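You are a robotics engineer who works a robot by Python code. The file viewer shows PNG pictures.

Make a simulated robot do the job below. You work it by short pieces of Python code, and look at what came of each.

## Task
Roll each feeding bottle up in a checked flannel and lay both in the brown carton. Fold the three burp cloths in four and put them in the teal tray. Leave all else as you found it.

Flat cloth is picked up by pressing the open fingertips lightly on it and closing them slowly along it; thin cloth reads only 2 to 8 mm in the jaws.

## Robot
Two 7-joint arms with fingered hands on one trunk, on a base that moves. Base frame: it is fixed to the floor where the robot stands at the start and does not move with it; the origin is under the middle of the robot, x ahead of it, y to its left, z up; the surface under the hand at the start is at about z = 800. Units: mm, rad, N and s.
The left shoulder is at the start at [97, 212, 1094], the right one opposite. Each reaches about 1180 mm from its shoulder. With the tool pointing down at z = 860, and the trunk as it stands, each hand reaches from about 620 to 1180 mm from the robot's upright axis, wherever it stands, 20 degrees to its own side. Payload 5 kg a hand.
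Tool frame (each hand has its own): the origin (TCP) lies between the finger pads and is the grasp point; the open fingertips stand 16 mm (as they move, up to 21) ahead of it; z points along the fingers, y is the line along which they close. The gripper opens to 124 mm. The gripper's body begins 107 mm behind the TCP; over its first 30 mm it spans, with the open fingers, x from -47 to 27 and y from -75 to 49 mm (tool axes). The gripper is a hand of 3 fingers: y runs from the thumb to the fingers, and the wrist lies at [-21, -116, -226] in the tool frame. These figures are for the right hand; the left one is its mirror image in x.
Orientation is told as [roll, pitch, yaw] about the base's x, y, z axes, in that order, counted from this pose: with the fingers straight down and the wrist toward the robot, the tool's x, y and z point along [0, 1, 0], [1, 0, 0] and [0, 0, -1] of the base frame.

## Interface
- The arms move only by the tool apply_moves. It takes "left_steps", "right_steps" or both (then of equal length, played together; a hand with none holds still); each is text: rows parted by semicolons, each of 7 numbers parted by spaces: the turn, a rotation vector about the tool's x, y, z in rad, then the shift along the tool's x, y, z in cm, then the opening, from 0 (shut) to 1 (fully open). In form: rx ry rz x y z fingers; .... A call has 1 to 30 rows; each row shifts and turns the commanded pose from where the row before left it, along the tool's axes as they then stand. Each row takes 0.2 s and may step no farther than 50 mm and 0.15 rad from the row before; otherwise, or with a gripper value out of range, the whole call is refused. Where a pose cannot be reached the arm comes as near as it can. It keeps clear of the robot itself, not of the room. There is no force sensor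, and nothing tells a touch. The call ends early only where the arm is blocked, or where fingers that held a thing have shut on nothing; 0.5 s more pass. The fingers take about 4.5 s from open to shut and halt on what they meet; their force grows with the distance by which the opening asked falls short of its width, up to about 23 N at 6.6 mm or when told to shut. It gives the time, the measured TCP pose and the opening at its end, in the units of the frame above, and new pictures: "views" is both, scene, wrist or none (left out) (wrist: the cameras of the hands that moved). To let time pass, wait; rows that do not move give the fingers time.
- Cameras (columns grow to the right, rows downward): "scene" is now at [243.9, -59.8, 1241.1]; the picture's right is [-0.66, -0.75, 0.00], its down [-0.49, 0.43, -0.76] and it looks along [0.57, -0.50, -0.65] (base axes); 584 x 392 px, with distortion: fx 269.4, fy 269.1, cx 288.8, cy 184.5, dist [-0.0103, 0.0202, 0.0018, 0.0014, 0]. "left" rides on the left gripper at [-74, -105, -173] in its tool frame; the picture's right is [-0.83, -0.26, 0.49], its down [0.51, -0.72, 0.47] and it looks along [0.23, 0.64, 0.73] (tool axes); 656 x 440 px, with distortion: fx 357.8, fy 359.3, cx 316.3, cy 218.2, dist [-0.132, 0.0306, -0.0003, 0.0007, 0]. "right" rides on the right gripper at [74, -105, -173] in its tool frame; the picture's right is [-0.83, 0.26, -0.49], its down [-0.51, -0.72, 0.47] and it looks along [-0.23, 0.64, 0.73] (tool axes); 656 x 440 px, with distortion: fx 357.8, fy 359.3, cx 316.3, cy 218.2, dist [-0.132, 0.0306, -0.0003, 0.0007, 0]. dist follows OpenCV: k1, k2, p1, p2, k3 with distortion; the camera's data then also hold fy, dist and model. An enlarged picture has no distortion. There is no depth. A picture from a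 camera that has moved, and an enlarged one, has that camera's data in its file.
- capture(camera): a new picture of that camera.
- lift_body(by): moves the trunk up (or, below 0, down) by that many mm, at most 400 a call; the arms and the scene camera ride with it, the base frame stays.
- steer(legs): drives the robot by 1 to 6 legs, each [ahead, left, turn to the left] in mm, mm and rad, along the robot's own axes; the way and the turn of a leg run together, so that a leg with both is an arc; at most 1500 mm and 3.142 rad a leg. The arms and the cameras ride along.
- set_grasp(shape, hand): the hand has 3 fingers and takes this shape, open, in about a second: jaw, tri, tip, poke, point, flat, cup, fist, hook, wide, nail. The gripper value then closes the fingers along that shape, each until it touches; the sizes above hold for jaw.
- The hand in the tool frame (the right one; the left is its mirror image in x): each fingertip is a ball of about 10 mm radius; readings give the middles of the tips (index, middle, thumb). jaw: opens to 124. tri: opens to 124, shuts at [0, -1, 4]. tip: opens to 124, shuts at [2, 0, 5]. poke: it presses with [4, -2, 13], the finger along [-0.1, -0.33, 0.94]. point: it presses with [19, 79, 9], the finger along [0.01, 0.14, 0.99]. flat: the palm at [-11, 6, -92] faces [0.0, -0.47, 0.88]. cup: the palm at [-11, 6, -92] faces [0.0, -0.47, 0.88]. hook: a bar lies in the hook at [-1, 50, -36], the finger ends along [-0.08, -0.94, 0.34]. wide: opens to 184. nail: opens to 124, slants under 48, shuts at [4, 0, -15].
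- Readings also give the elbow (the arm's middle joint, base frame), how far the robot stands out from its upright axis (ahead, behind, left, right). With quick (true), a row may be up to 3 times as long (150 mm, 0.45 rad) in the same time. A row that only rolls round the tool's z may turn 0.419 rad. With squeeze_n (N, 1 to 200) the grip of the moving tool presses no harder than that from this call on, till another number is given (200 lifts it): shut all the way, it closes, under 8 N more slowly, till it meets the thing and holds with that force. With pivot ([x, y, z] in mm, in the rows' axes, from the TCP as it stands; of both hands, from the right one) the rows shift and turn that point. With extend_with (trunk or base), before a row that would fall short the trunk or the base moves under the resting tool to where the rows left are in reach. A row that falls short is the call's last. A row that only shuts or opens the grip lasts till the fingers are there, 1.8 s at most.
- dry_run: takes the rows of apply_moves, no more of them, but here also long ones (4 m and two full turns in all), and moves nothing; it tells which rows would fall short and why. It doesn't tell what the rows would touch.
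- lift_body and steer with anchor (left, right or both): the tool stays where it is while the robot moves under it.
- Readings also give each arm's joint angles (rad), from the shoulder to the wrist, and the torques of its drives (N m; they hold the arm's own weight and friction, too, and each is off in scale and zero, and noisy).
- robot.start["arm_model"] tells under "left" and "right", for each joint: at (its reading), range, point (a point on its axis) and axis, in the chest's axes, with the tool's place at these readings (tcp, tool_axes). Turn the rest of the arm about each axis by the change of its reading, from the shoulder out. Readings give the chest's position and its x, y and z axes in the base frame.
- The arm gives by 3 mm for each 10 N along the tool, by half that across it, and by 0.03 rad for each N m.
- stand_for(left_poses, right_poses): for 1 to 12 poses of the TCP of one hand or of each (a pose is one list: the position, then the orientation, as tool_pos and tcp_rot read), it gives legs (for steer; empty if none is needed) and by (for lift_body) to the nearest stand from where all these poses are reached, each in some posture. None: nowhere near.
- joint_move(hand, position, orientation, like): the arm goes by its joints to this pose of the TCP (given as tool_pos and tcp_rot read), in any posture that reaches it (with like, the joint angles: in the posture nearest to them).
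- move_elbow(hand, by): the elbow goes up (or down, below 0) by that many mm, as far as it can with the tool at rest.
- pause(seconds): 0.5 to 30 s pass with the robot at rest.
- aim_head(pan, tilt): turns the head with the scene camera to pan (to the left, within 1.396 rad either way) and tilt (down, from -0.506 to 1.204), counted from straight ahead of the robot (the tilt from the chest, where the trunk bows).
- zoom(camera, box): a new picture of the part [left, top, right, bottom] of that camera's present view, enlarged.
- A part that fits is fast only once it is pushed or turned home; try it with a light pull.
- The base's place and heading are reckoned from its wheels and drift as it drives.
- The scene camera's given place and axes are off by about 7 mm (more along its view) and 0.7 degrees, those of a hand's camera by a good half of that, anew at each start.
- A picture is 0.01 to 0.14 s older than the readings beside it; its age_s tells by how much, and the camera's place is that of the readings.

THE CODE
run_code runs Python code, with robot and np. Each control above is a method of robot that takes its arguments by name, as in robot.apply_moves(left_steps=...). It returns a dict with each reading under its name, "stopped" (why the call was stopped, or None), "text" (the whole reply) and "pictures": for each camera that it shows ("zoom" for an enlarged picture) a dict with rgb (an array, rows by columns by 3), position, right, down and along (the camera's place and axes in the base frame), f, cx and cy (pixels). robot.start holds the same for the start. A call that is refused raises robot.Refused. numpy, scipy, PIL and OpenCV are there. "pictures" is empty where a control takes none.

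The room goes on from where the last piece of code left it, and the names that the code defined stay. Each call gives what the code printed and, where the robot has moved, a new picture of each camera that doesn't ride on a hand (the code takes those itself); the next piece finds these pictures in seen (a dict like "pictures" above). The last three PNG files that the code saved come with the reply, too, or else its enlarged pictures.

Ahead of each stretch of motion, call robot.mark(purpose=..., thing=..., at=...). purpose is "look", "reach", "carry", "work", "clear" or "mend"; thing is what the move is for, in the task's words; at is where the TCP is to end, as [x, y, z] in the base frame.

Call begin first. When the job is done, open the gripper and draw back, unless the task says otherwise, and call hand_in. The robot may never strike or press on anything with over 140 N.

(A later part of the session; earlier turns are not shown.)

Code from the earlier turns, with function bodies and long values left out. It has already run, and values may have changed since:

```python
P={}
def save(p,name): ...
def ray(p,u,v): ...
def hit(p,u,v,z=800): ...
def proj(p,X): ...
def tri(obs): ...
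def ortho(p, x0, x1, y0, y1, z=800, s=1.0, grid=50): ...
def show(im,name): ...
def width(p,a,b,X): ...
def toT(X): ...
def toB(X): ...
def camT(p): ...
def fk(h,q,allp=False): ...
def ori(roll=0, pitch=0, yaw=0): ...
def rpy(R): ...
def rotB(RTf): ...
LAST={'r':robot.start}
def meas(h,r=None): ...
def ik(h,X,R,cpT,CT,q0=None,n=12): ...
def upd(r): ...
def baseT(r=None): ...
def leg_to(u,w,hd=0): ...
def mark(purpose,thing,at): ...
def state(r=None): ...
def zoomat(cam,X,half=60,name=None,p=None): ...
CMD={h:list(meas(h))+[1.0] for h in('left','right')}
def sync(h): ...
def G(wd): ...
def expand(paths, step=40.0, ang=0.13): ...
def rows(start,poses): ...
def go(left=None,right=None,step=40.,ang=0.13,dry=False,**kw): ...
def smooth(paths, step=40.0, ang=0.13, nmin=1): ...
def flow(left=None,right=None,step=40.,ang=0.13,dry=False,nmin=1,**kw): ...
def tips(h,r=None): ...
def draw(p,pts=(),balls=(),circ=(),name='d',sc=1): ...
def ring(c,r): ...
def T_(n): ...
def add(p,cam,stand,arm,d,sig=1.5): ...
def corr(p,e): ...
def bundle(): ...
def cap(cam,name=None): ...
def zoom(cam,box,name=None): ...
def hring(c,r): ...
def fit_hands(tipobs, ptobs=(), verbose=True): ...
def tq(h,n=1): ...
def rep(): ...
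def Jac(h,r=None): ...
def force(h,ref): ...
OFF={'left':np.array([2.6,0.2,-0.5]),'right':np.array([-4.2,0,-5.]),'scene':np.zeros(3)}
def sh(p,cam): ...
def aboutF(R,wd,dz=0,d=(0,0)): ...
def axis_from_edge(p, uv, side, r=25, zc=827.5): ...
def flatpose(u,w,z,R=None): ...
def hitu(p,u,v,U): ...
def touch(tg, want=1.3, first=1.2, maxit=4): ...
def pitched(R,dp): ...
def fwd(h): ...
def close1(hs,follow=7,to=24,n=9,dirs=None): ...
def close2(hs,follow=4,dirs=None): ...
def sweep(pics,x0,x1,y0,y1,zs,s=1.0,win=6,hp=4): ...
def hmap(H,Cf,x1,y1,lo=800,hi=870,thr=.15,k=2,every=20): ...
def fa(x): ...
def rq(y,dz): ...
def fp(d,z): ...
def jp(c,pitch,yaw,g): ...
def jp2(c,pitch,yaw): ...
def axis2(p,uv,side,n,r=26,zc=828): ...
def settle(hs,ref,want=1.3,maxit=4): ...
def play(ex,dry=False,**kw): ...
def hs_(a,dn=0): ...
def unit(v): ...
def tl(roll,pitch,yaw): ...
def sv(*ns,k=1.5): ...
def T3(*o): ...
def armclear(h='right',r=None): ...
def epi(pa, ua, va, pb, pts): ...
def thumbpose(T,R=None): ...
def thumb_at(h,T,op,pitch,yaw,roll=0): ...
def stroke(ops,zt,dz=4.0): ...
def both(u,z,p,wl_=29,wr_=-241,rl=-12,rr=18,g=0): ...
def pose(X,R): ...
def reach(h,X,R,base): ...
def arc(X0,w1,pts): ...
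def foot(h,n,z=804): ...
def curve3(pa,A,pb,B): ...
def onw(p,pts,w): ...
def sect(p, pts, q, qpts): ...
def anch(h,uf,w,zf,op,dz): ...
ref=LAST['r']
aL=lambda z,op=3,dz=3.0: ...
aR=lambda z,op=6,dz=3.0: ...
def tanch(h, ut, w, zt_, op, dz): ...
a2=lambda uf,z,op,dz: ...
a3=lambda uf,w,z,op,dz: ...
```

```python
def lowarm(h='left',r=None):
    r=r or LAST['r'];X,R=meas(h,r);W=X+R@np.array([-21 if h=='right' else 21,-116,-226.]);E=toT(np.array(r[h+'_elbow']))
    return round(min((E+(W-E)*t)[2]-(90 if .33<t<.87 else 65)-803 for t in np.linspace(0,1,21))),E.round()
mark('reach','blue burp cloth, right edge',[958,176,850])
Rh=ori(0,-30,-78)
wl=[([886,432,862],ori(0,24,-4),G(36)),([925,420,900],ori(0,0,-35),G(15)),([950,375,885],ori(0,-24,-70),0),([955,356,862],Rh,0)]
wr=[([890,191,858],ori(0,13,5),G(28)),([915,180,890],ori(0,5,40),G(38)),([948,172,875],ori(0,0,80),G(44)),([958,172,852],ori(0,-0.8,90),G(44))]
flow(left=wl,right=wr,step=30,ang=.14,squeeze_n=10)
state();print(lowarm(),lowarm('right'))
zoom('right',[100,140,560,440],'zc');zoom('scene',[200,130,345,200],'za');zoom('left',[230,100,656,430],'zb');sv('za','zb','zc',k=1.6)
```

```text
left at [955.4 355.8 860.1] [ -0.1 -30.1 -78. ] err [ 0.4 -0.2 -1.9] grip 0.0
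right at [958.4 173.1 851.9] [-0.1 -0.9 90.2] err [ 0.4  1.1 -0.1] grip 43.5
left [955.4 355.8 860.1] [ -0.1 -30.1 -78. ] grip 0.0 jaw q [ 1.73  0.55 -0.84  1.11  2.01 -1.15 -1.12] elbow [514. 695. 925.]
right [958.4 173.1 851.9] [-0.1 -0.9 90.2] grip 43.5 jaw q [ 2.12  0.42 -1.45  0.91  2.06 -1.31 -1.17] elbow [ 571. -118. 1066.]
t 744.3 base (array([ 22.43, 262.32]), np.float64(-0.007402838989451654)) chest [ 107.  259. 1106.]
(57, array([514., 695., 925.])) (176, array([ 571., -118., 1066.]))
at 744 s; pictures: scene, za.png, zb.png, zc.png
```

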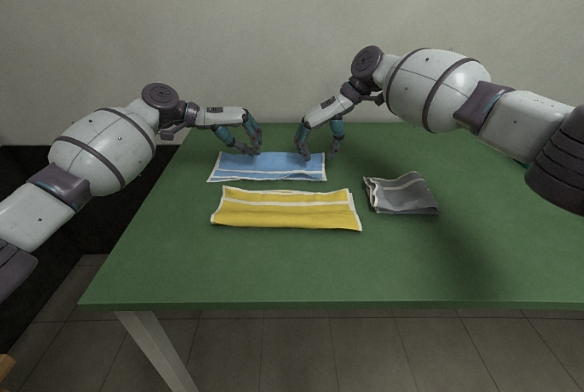

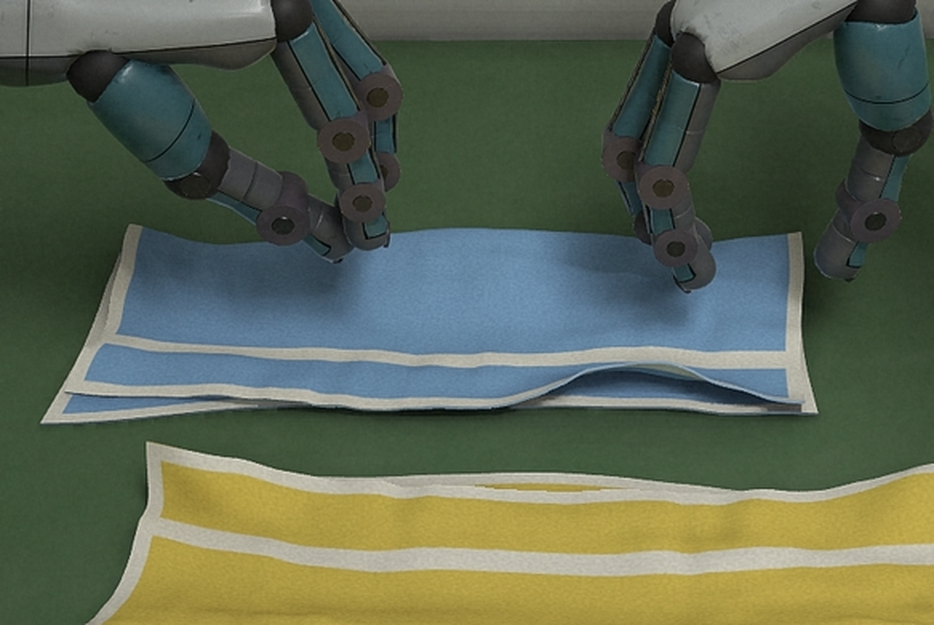

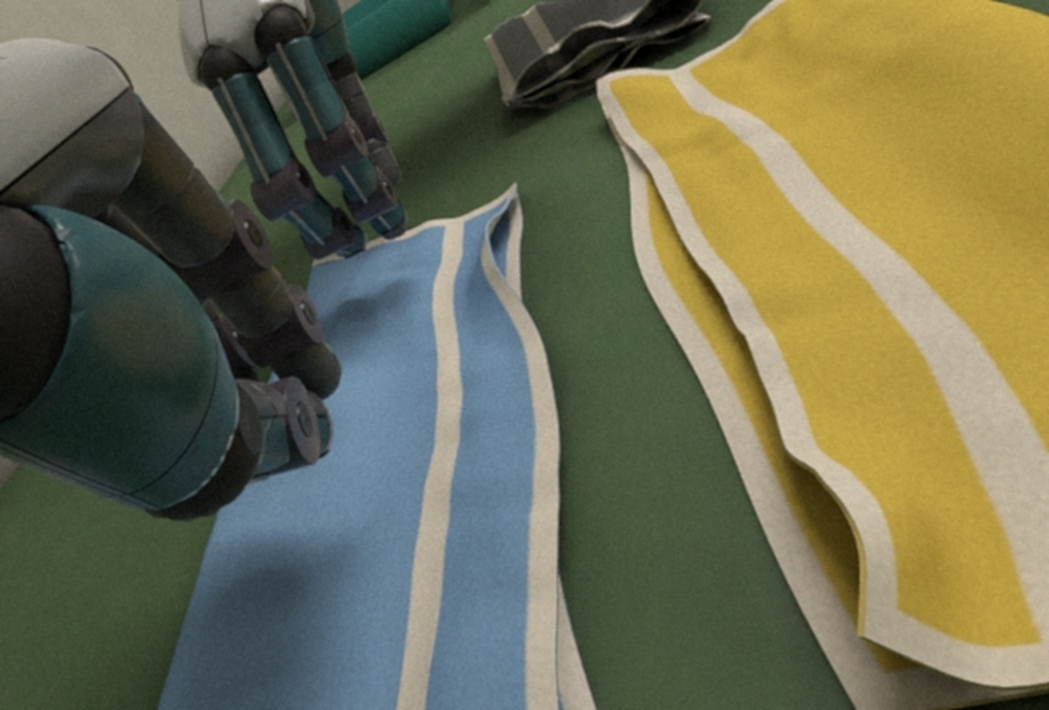

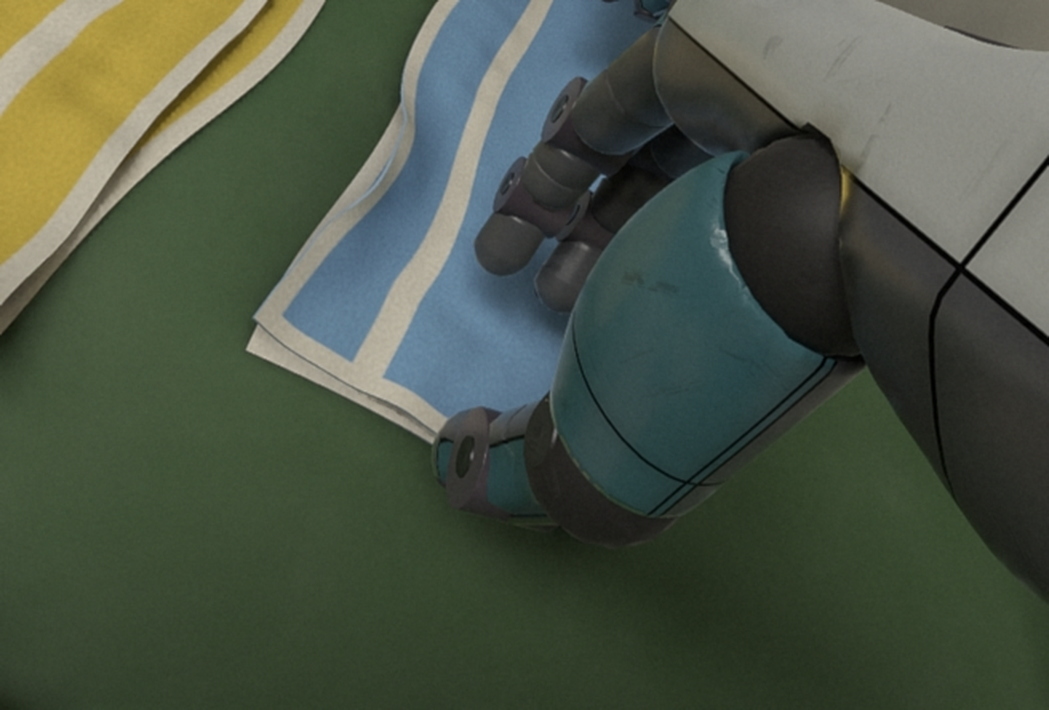

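```python
k=1.6;za=P['za'];zc=sh(P['zc'],'right');zb=sh(P['zb'],'left')
print('NR low',T3((za,818,413),(zc,246,350)),'NR top',T3((za,804,402),(zc,254,318)))
print('stripe R top',T3((za,786,352),(zc,386,376)))
print('low edge',hit(zc,340/k,395/k,805).round(),hit(zc,430/k,445/k,805).round(),'top edge',hit(zc,380/k,395/k,812).round(),hit(zc,425/k,420/k,814).round())
print('tube R',hit(za,803/k,233/k,824).round(),'tube L',hit(za,128/k,225/k,822).round(),'NL low',hit(za,41/k,423/k,805).round(),'NL top',hit(za,66/k,392/k,810).round(),'L mid',hit(za,90/k,335/k,806).round())
print(tips('right')+OFF['right'],tips('left')+OFF['left'])
mark('reach','blue burp cloth, hold-down',[955,352,826])
upd(robot.move_elbow(hand='left',by=80));sync('left');state();print(lowarm())
```

```text
NR low (array([893.82, 152.94, 801.78]), [0.1, 0.1]) NR top (array([890.98, 159.67, 809.5 ]), [0.3, 0.3])
stripe R top (array([935.  , 163.18, 805.97]), [0.8, 0.8])
low edge [925. 152. 805.] [957. 151. 805.] top edge [934. 155. 812.] [950. 153. 814.]
tube R [1007.  148.  824.] tube L [1021.  469.  822.] NL low [885. 482. 805.] NL top [901. 474. 810.] L mid [950. 475. 806.]
[[945.   205.78 842.01]
 [970.   204.14 843.01]
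 [954.58 140.37 843.88]] [[950.44 346.55 858.16]
 [975.12 353.57 856.98]
 [956.65 361.09 853.76]]
left [954.9 355.6 860.3] [ -0.1 -30.  -77.9] grip 0.0 jaw q [ 1.94  0.65 -1.31  1.11  2.42 -0.98 -1.27] elbow [ 518.  729. 1003.]
right [958.2 172.8 852.8] [-0.1 -0.8 90.2] grip 43.5 jaw q [ 2.12  0.42 -1.45  0.91  2.06 -1.31 -1.17] elbow [ 571. -118. 1066.]
t 745.5 base (array([ 22.43, 262.32]), np.float64(-0.007402838989451654)) chest [ 106.  259. 1106.]
(106, array([ 518.,  729., 1003.]))
at 746 s; pictures: scene
```

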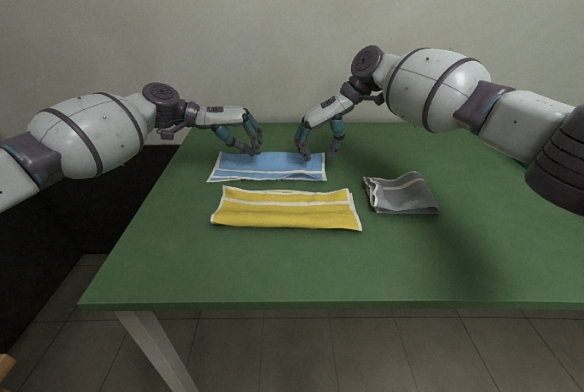

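```python
mark('work','blue burp cloth, right edge',[959,176,823])
ref=LAST['r'];RR=ori(0,-1.4,90)
go(right=[([959,174,834],RR,G(46),2)],left=[([955,356,836],Rh,0,2)])
print(touch({'right':([959,175],823.0,RR),'left':([955,356],819.0,Rh)},want=1.3))
print(LAST['r']['right_fingertips'],tips('right'),tips('left'),lowarm())
zoom('right',[150,200,450,420],'zc');zoom('scene',[270,135,345,190],'za');sv('za','zc',k=1.6)
```

```text
left at [955.3 355.9 836.7] [ -0.2 -30.1 -78. ] err [ 0.3 -0.1  0.7] grip 0.0
right at [959.5 174.5 833.6] [-0.1 -1.3 90. ] err [ 0.5  0.5 -0.4] grip 45.2
left at [955.2 356.2 818.1] [ -0.2 -30.1 -77.9] err [0.2 0.2 0.3] grip 0.0
right at [959.4 176.  822.8] [-0.1 -1.3 90. ] err [0.4 1.  1. ] grip 45.2
   right z 822.8 err 1.0 F 1.7
   left z 818.1 err 0.3 F 0.2
left at [955.  356.6 817.3] [ -0.2 -30.1 -77.9] err [-0.   0.6  1.1] grip 0.0
   right z 822.9 err 1.1 F 3.0
   left z 817.3 err 1.1 F 1.1
{'right': np.float64(822.8999999999999), 'left': np.float64(817.2999999999998)}
[[9.1, 32.6, 5.4], [-16.1, 33.1, 5.7], [0.4, -34.5, 4.4]] [[950.12 208.81 818.23]
 [975.32 209.36 817.99]
 [958.94 141.72 817.71]] [[947.59 347.19 815.87]
 [971.68 355.54 815.25]
 [955.71 360.87 811.49]] (66, array([517., 723., 982.]))
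at 750 s; pictures: scene, za.png, za.png, zc.png
```

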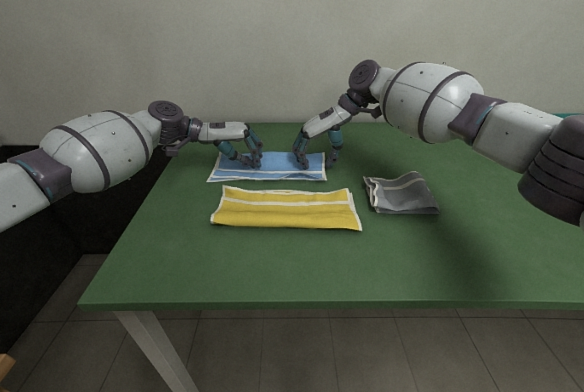

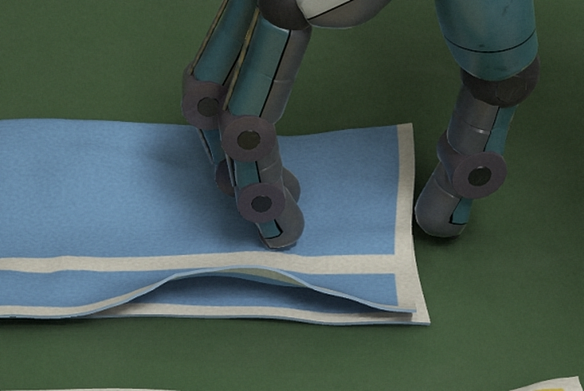

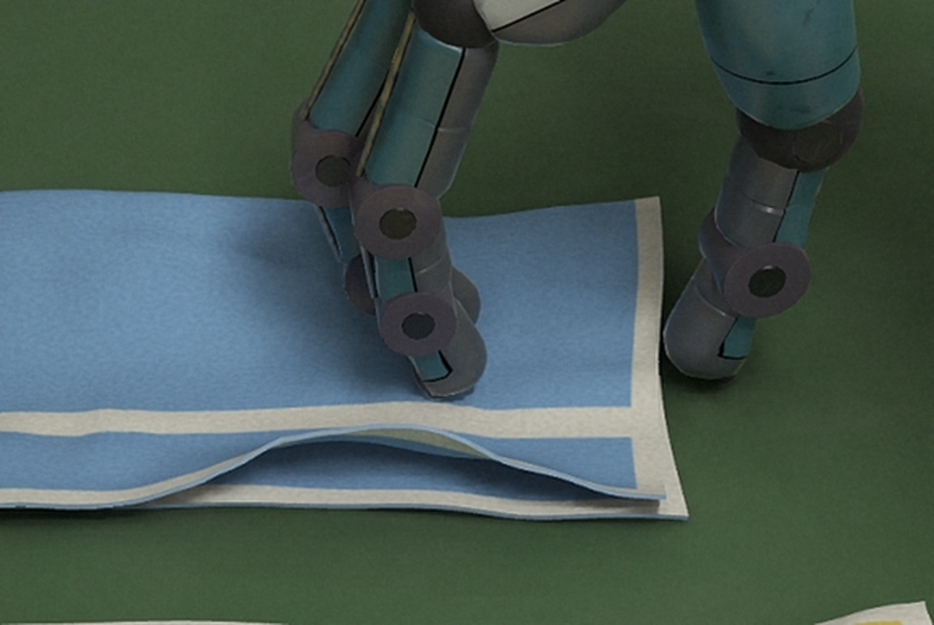

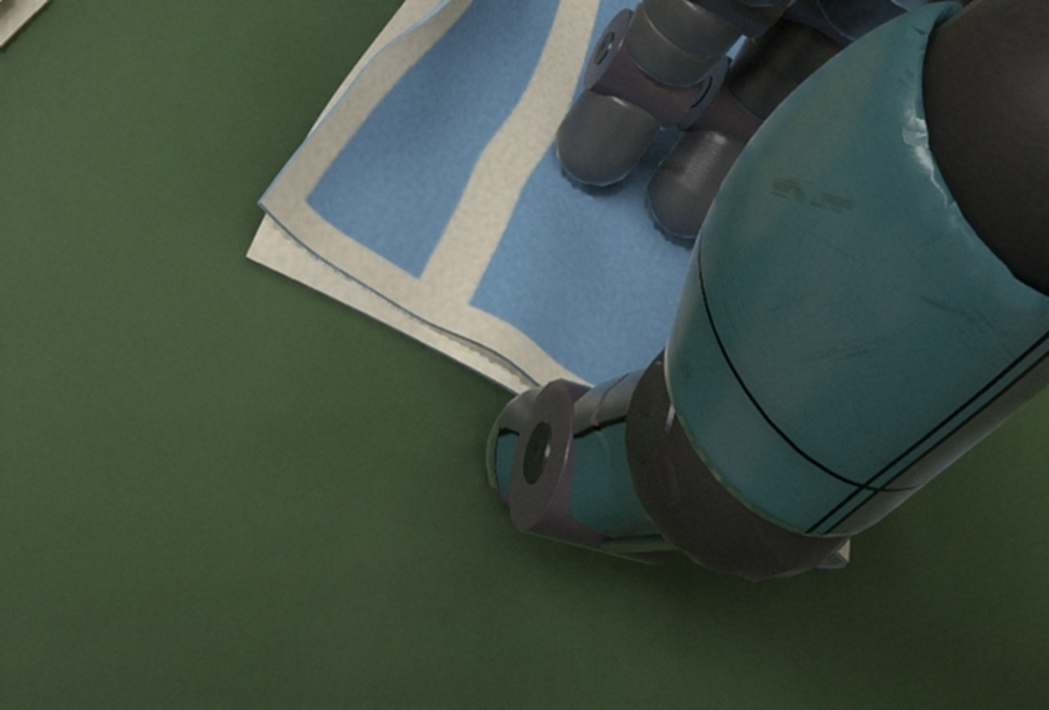

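```python
X=CMD['right'][0].copy()
go(right=[(X+[0,1,-0.5],ori(0,-2.0,90),G(46),1),(X+[0,12,-0.7],ori(0,-2.8,90),G(24),9)],squeeze_n=10)
print(LAST['r']['right_fingertips'],tips('right'),force('right',ref))
zoom('right',[150,200,450,420],'zc');zoom('scene',[270,135,345,190],'za');sv('za','zc',k=1.6)
```

```text
right at [959.3 187.4 822.1] [ 0.1 -2.8 90.1] err [0.3 0.4 1. ] grip 20.3
[[9.7, 18.1, 3.9], [-16.0, 19.9, 4.2], [0.6, -14.9, 1.9]] [[949.58 205.65 819.09]
 [975.28 207.51 818.83]
 [958.75 172.61 819.49]] (array([0.6, 0.7, 0.2]), np.float64(0.8))
at 756 s; pictures: scene, za.png, za.png, zc.png
```

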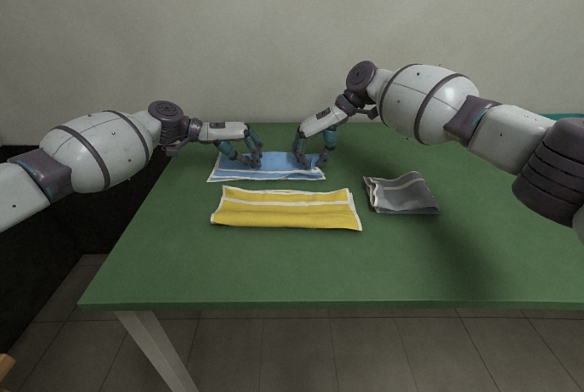

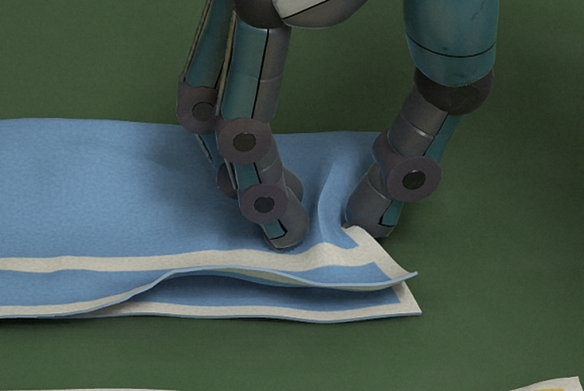

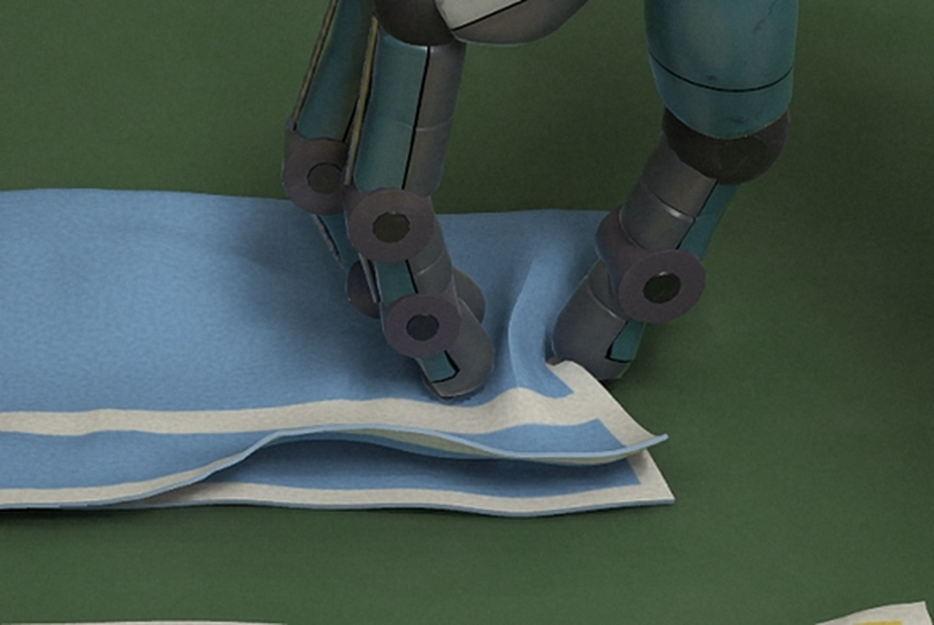

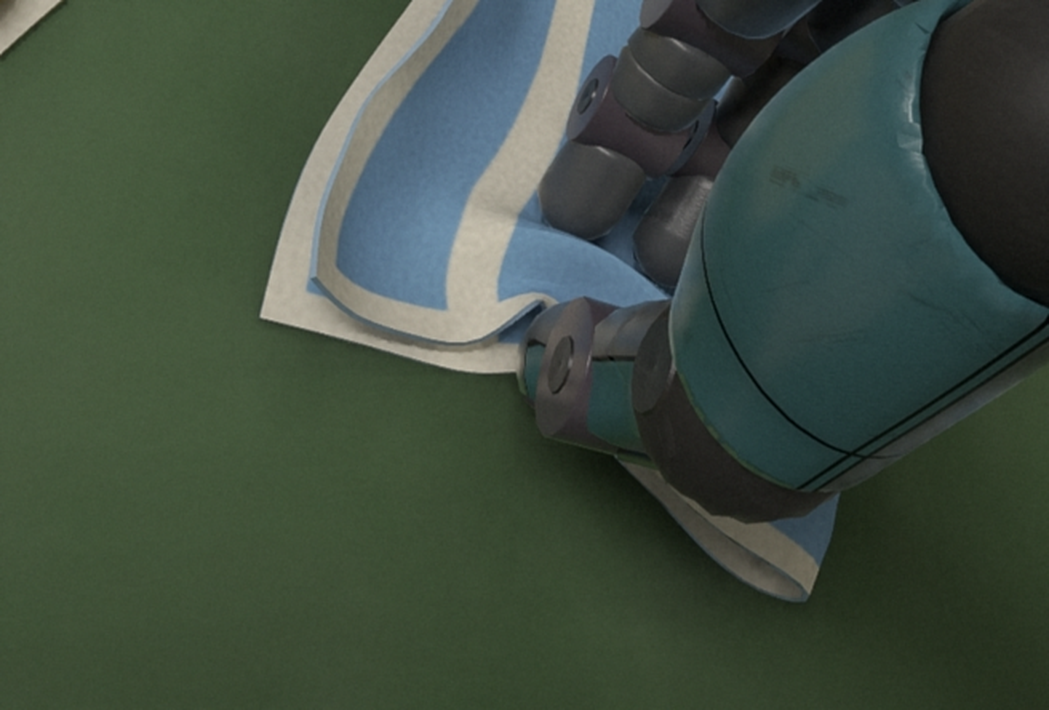

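```python
X=CMD['right'][0].copy()
go(right=[(X+[0,8,-0.4],ori(0,-3.6,90),0,7),(X+[0,8,-0.8],None,0,2)],squeeze_n=10)
print(LAST['r']['right_fingertips'],tips('right'),force('right',ref))
go(right=[(X+[0,8,0.6],None,0,4)],squeeze_n=15)
print(LAST['r']['right_fingertips'])
go(right=[(X+[0,12,23],None,0,4)])
print(LAST['r']['right_fingertips'])
zoom('right',[150,180,480,440],'zc');zoom('scene',[260,130,345,190],'za');zoom('left',[300,120,500,280],'zb');sv('za','zb','zc',k=1.6)
```

```text
right at [958.6 195.1 821.7] [ 0.1 -3.6 90.1] err [-0.4  0.1  1.4] grip 8.4
[[8.1, 11.9, 5.0], [-16.1, 13.1, 3.9], [1.5, -7.5, 2.5]] [[950.44 207.29 817.48]
 [974.64 208.46 818.6 ]
 [957.08 187.78 818.74]] (array([ 0.3, -0.4,  1.2]), np.float64(1.0))
right at [959.1 195.6 822.4] [ 0.1 -3.7 90.1] err [0.1 0.6 0.7] grip 5.5
[[9.0, 11.6, 4.2], [-15.2, 10.8, 4.3], [1.5, -7.5, 2.5]]
right at [958.9 199.2 843.9] [ 0.1 -3.6 90.1] err [-0.1  0.2 -0.2] grip 2.6
[[9.1, 12.0, 5.5], [-14.9, 7.8, 2.5], [1.0, -7.4, 1.9]]
at 767 s; pictures: scene, za.png, zb.png, zc.png
```

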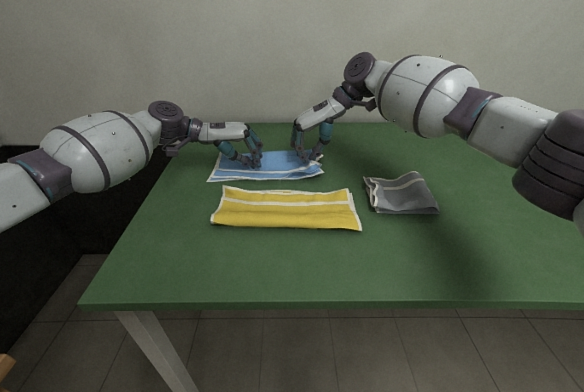

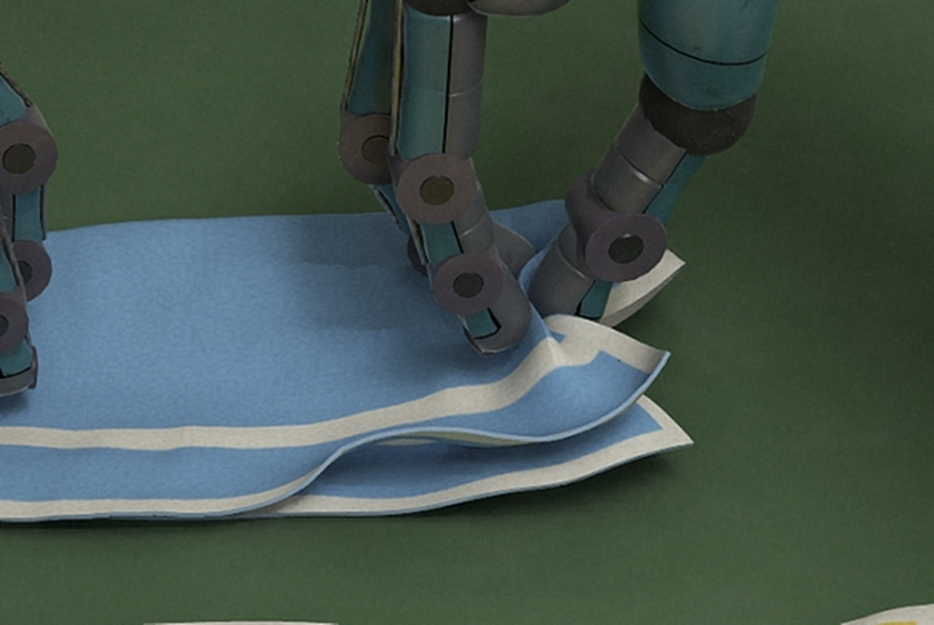

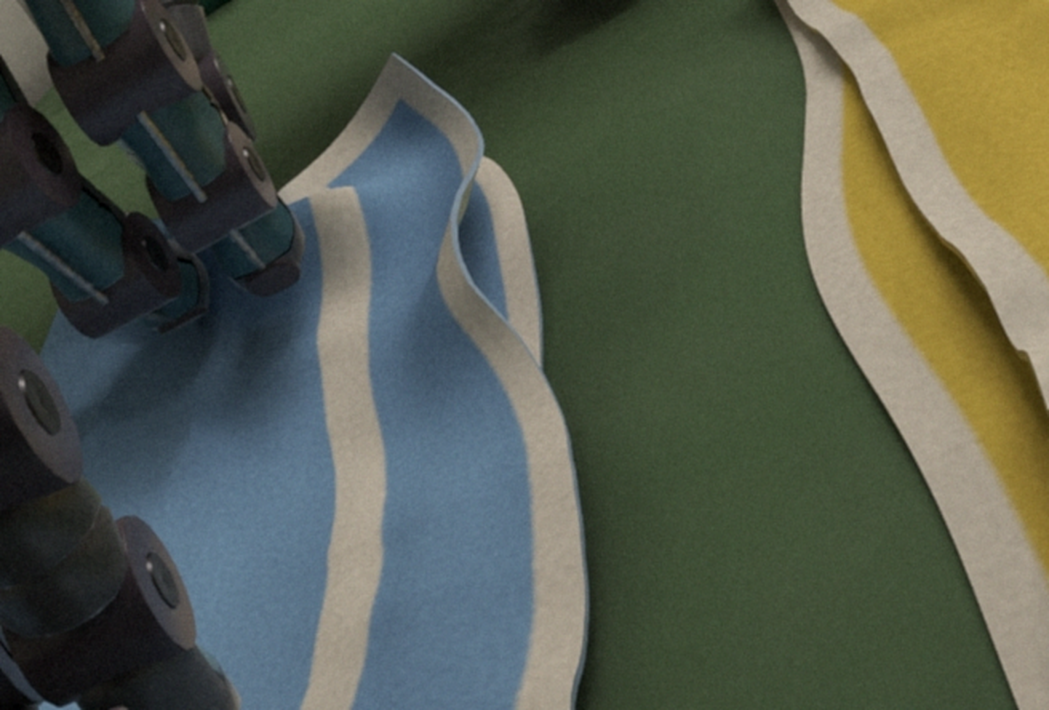

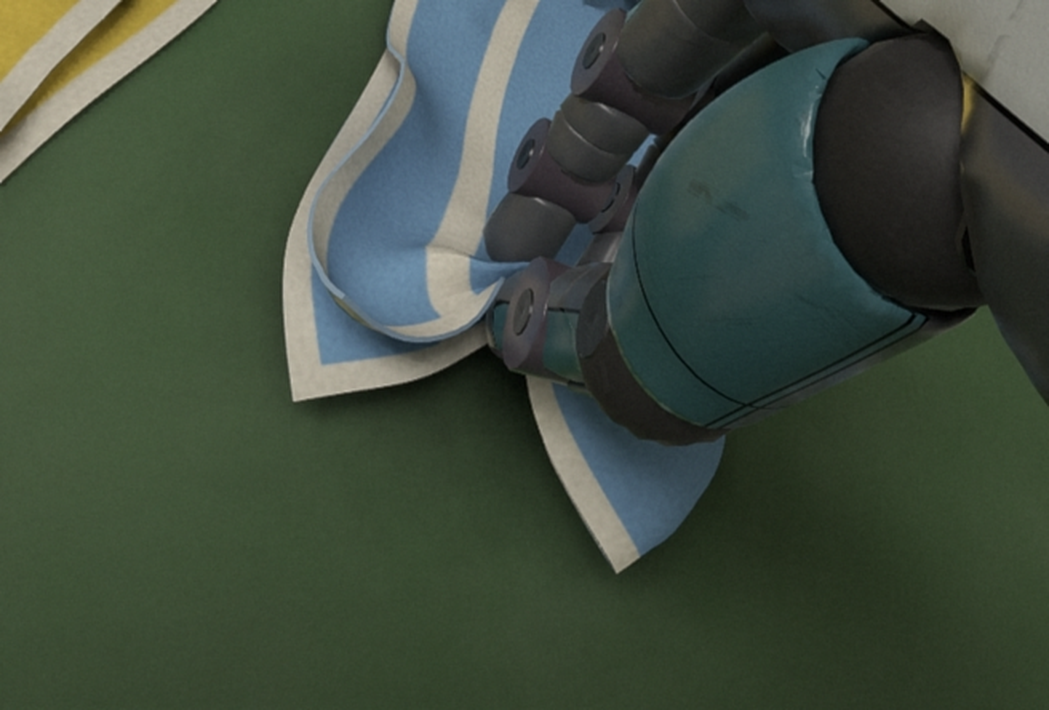

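```python
mark('work','blue burp cloth, second fold',[959,345,922])
flow(right=[([959,222,878],ori(0,-4,90),0),([959,262,908],ori(0,0,90),0)],step=22)
print(LAST['r']['right_fingertips'])
Lx=CMD['left'][0].copy()
wl=[(Lx+[0,14,16],None,0),(Lx+[-2,75,38],None,0),(Lx+[-20,150,55],ori(0,-30,-72),0)]
wr=[([959,272,912],ori(0,2,90),0),([959,305,921],ori(0,8,90),0),([959,348,921],ori(0,16,90),0)]
print(flow(left=wl,right=wr,step=24,dry=True)['text'].split('\n')[0])
zoom('scene',[215,110,345,200],'za');cap('right','zc');sv('za','zc',k=1.5)
```

```text
right at [959.6 261.9 907.7] [ 0.3 -0.  90. ] err [ 0.6 -0.1 -0.3] grip 2.6
[[9.1, 12.0, 5.5], [-14.9, 7.8, 2.5], [1.0, -7.4, 1.9]]
7 rows: every row is in reach
left fingertips at the last pose, as now bent (base frame): [[1033.0, 208.0, 870.0], [1058.0, 212.0, 869.0], [1043.0, 220.0, 866.0]]
right fingertips at the last pose, as now bent (base frame): [[1013.0, 70.0, 912.0], [1036.0, 60.0, 915.0], [1016.0, 51.0, 920.0]]
every row is in reach
at 771 s; pictures: scene, zc.png, za.png, zc.png
```

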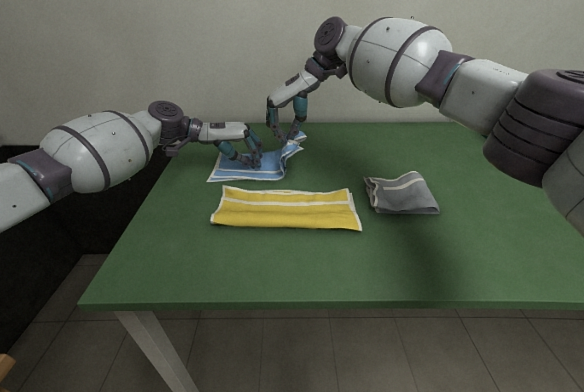

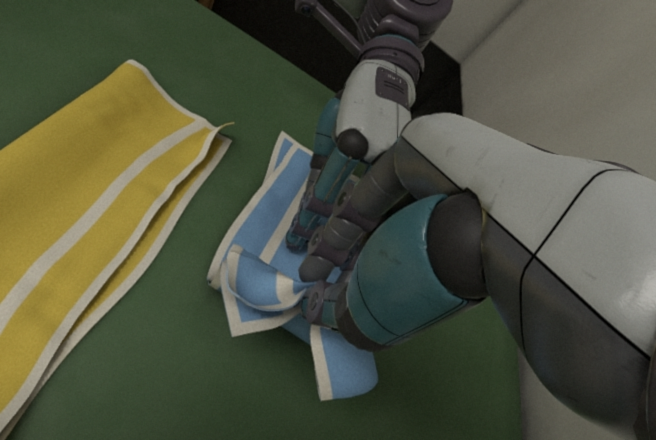

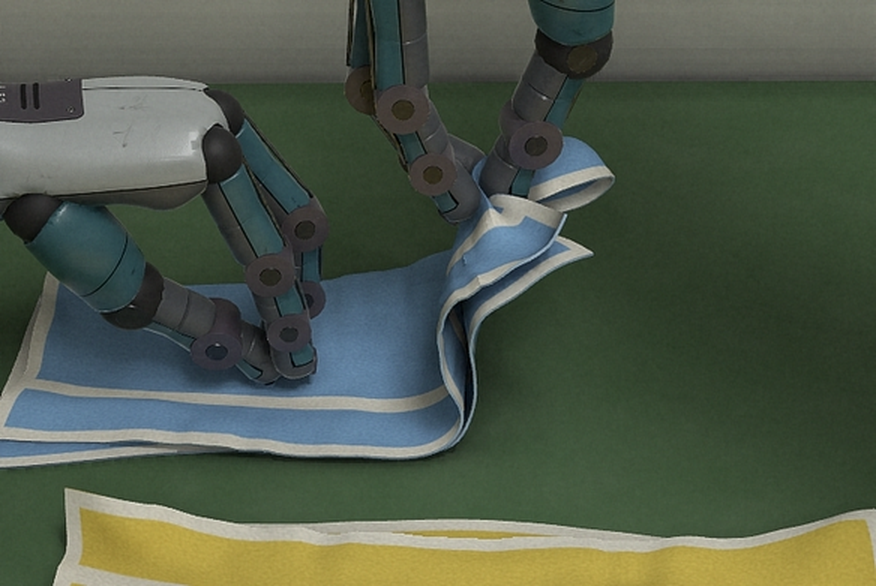

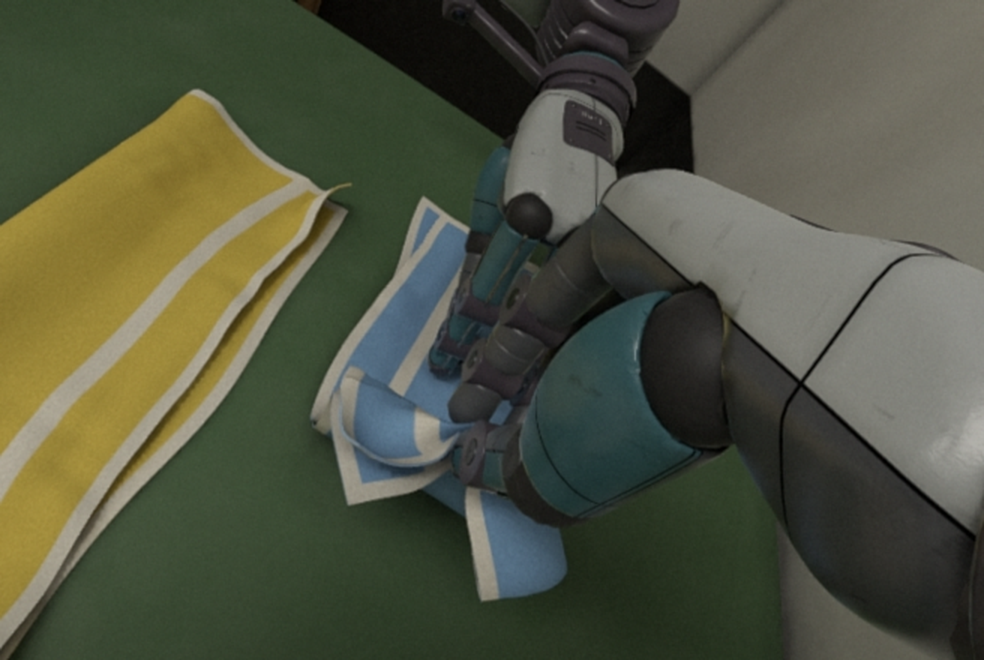

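```python
flow(left=wl,right=wr,step=24)
print(LAST['r']['right_fingertips'],lowarm())
zoom('scene',[195,100,335,200],'za');cap('right','zc');zoom('left',[280,60,600,330],'zb');sv('za','zb','zc',k=1.5)
```

```text
left at [935.6 507.1 871.1] [  0.  -30.1 -72.2] err [ 0.6  1.1 -0.1] grip 0.0
right at [959.  349.5 920.8] [ 0.  15.9 89.9] err [ 0.   1.5 -0.2] grip 2.6
[[9.1, 12.0, 5.5], [-14.9, 7.8, 2.5], [1.0, -7.4, 1.9]] (116, array([ 458.,  807., 1012.]))
at 776 s; pictures: scene, za.png, zb.png, zc.png
```

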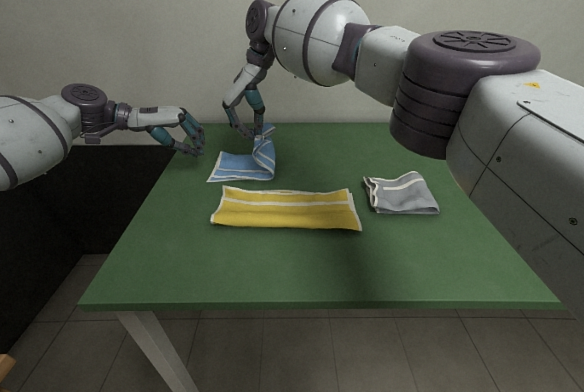

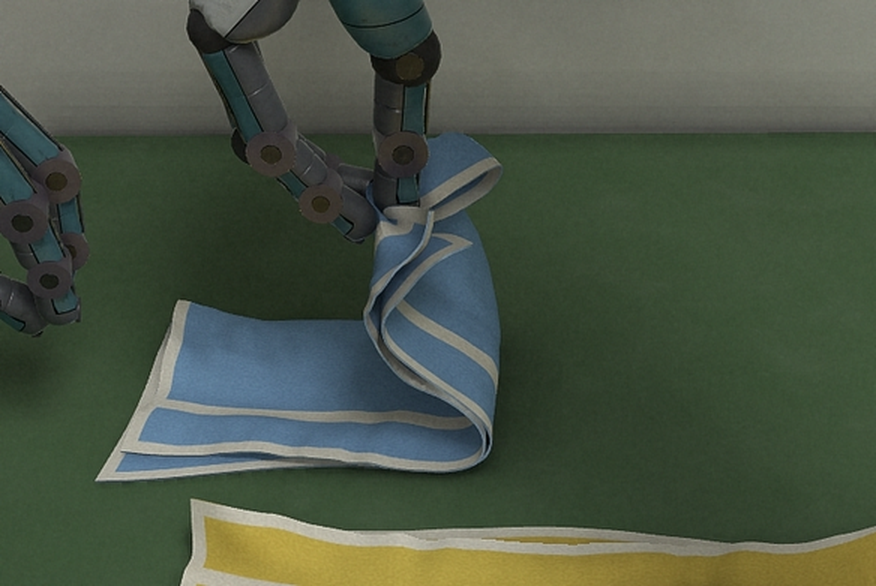

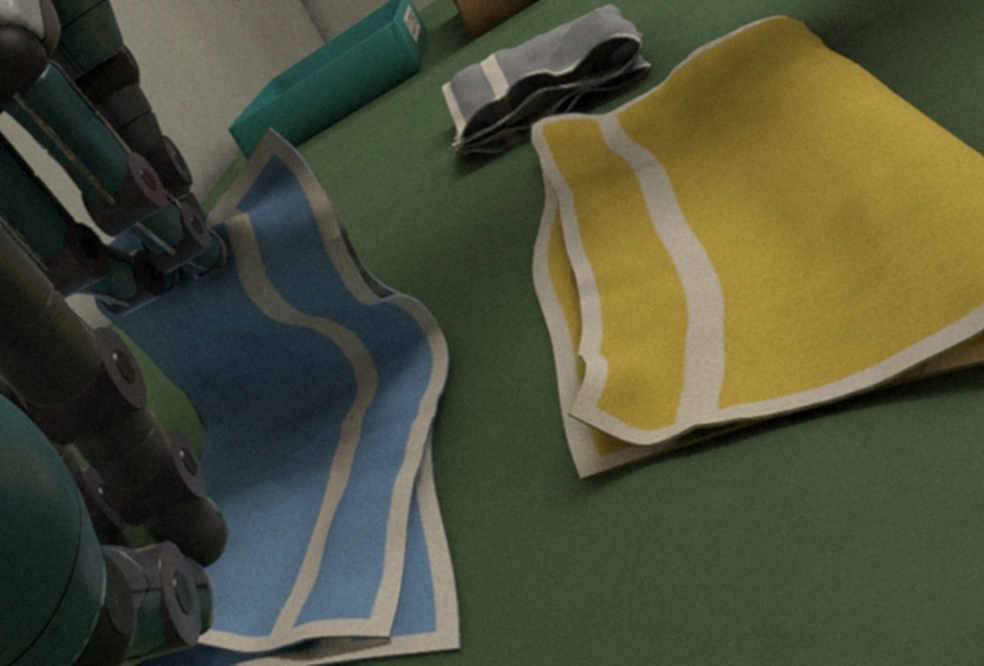

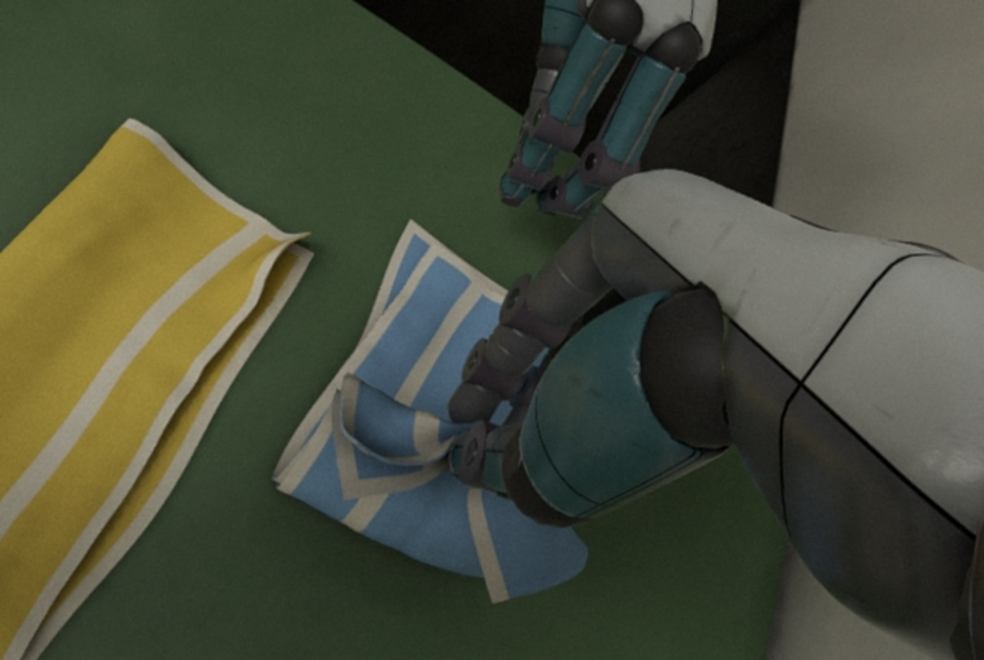

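```python
k=1.5;za=P['za'];zc=sh(P['zc'],'right')
print('NL',T3((za,95,481),(zc,412,219)),'NLtop',T3((za,122,451),(zc,432,247)),'spine near',T3((za,492,440),(zc,275,482)))
print('wing far',T3((za,500,166),(zc,495,603)),'wing near low',T3((za,472,243),(zc,345,500)),'FL',hit(za,178/k,299/k,822))
for p in (36,44,52,60):
    wl=[([870,520,885],ori(0,-28,-72),0),([790,500,885],ori(0,-28,-75),0)]
    wr=[([957,395,905],ori(0,(16+p)/2,90),0),([955,422,876],ori(0,p,90),0)]
    r=robot.dry_run(**{h+'_steps':rows(CMD[h],e[:30]) for h,e in smooth({'left':wl,'right':wr},24,.13).items()});print(p,r['text'].split('\n')[0][:400])
```

```text
NL (array([890.85, 484.15, 801.6 ]), [0.1, 0.1]) NLtop (array([911.42, 474.6 , 803.46]), [1.2, 1.2]) spine near (array([896.2 , 299.23, 820.08]), [1.4, 1.4])
wing far (array([983.43, 293.65, 916.77]), [0.2, 0.2]) wing near low (array([915.91, 304.16, 912.01]), [0.1, 0.1]) FL [1024.6   468.02  822.  ]
36 right hand would fall short: row 4, 5, 6, 7 (row 4: the arm is stretched; short by 10.0 mm and 0.035 rad; no clear posture reaches the last pose from here; it does with the base 71.0 mm ahead and 71.0 to the left; it does with the tool turned by [0.262, -0.401, 0.209] rad about the base axes; with extend_with the robot looks for a place from which the rows are in reach)
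44 right hand would fall short: row 3, 4, 5, 6, 7 (row 3: the arm is stretched; short by 10.0 mm and 0.052 rad; no clear posture reaches the last pose from here; it does with the base 71.0 mm ahead and 71.0 to the left and the trunk moved by -150.0; with extend_with the robot looks for a place from which the rows are in reach)
52 right hand would fall short: row 3, 4, 5, 6, 7 (row 3: the arm is stretched; short by 12.0 mm and 0.087 rad; no clear posture reaches the last pose from here; it does with the base 200.0 mm ahead and 0.0 to the left; with extend_with the robot looks for a place from which the rows are in reach)
60 right hand would fall short: row 2, 3, 4, 5, 6, 7 (row 2: the arm is stretched; short by 5.0 mm and 0.035 rad; no clear posture reaches the last pose from here; it does with the base 200.0 mm ahead and 0.0 to the left; with extend_with the robot looks for a place from which the rows are in reach)
at 776 s; pictures: scene
```

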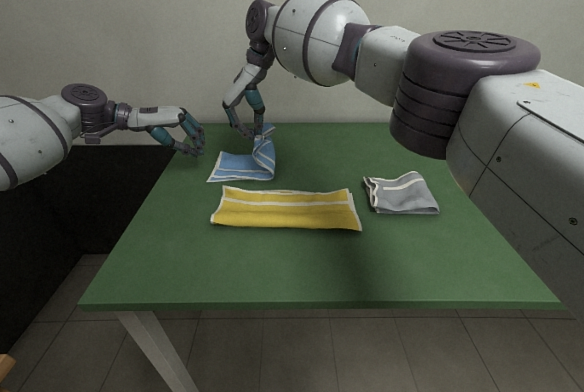

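```python
def dr(base,**paths):
    b0=baseT()[0];d=np.array([base[0]-b0[0],base[1]-b0[1],0]);kw={}
    for h,pp in paths.items():
        seq=[[CMD[h][0]-d,CMD[h][1],CMD[h][2]]]+[[np.array(x,float)-d,R,0] for x,R in pp]
        kw[h+'_steps']=rows(CMD[h],seq)
    t=robot.dry_run(**kw)['text'].split('\n')[0]
    return 'ok' if 'every row' in t else t[:170]
for base in [(100,290),(130,300),(160,300),(190,300)]:
    for p in (36,44,52,60):
        print(base,p,dr(base,right=[([957,395,905],ori(0,(16+p)/2,90)),([955,422,876],ori(0,p,90))]))
    print(base,'yellow',dr(base,right=[([770,135,860],ori(0,-1,90)),([770,135,823],ori(0,-1,90)),([770,230,910],ori(0,0,90)),([775,380,876],ori(0,50,90))]),
       dr(base,left=[([780,480,885],Rh),([780,310,818],Rh),([770,520,880],Rh)]))
```

```text
(100, 290) 36 ok
(100, 290) 44 ok
(100, 290) 52 ok
(100, 290) 60 ok
(100, 290) yellow ok ok
(130, 300) 36 ok
(130, 300) 44 ok
(130, 300) 52 ok
(130, 300) 60 ok
(130, 300) yellow ok ok
(160, 300) 36 ok
(160, 300) 44 ok
(160, 300) 52 ok
(160, 300) 60 ok
(160, 300) yellow ok ok
(190, 300) 36 ok
(190, 300) 44 ok
(190, 300) 52 ok
(190, 300) 60 ok
(190, 300) yellow ok ok
at 776 s; pictures: scene
```

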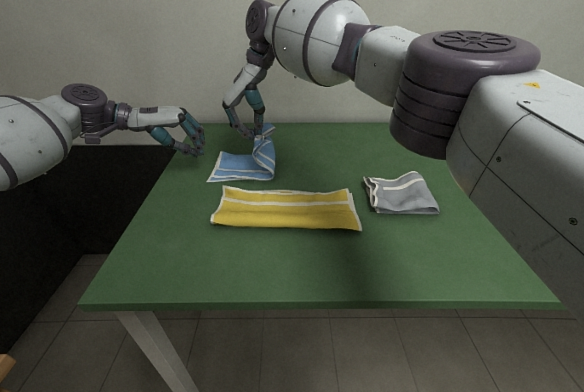

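```python
def dr(base,step=24,**paths):
    b0=baseT()[0];d=np.array([base[0]-b0[0],base[1]-b0[1],0]);kw={}
    ex=smooth({h:[(x,R,0) for x,R in pp] for h,pp in paths.items()},step,.13)
    for h in paths:
        seq=[[CMD[h][0]-d,CMD[h][1],CMD[h][2]]]+[[x-d,R,g] for x,R,g in ex[h]]
        kw[h+'_steps']=rows(CMD[h],seq[:30])
    return robot.dry_run(**kw)['text'].split('\n')[0][:200]
for base in [(100,290),(130,300),(160,300)]:
    for p in (44,52,60):
        print(base,p,dr(base,right=[([957,395,905],ori(0,(16+p)/2,90)),([955,422,876],ori(0,p,90))],left=[([870,520,885],ori(0,-28,-72)),([790,500,885],ori(0,-28,-75))]))
state()
```

```text
(100, 290) 44 every row is in reach
(100, 290) 52 every row is in reach
(100, 290) 60 every row is in reach
(130, 300) 44 every row is in reach
(130, 300) 52 every row is in reach
(130, 300) 60 every row is in reach
(160, 300) 44 every row is in reach
(160, 300) 52 every row is in reach
(160, 300) 60 every row is in reach
left [935.6 507.1 871.1] [  0.  -30.1 -72.2] grip 0.0 jaw q [ 1.92  0.85 -1.27  1.16  2.46 -1.03 -1.31] elbow [ 458.  807. 1012.]
right [959.  349.5 920.8] [ 0.  15.9 89.9] grip 2.6 jaw q [ 2.29  0.   -1.6   0.62  1.95 -1.42 -0.98] elbow [ 598.   78. 1139.]
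t 775.9 base (array([ 22.43, 262.32]), np.float64(-0.007402838989451654)) chest [ 107.  259. 1106.]
at 776 s; pictures: scene
```

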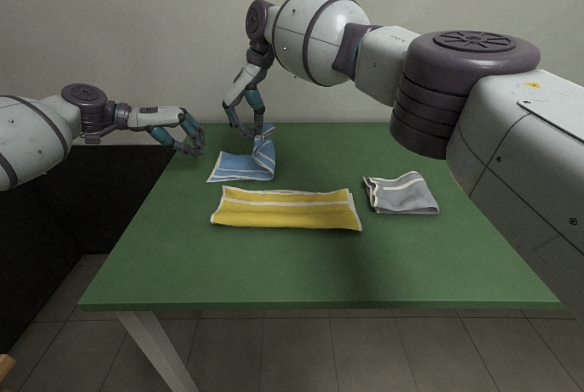

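```python
mark('work','blue burp cloth, second fold',[955,422,876])
r=upd(robot.steer(legs=[leg_to(110,290)],anchor='both'))
sync('left');sync('right');state();print(LAST['r']['right_fingertips'],lowarm())
zoom('scene',[195,110,345,215],'za');cap('right','zc');sv('za','zc',k=1.5)
```

```text
left [935.9 508.3 871.2] [  0.  -30.  -72.1] grip 0.0 jaw q [ 1.89  1.02 -1.3   1.51  2.44 -0.86 -1.21] elbow [ 481.  888. 1017.]
right [959.3 350.2 920.3] [ 0.3 16.  90.1] grip 2.6 jaw q [ 2.33  0.28 -1.64  1.17  1.94 -1.31 -0.7 ] elbow [ 677.  -20. 1154.]
t 778.7 base (array([112.81, 282.98]), np.float64(-0.001402838989451649)) chest [ 195.  287. 1106.]
[[8.7, 11.4, 4.6], [-14.9, 7.8, 2.5], [1.0, -7.4, 1.9]] (117, array([ 481.,  888., 1017.]))
at 779 s; pictures: scene, zc.png, za.png, zc.png
```

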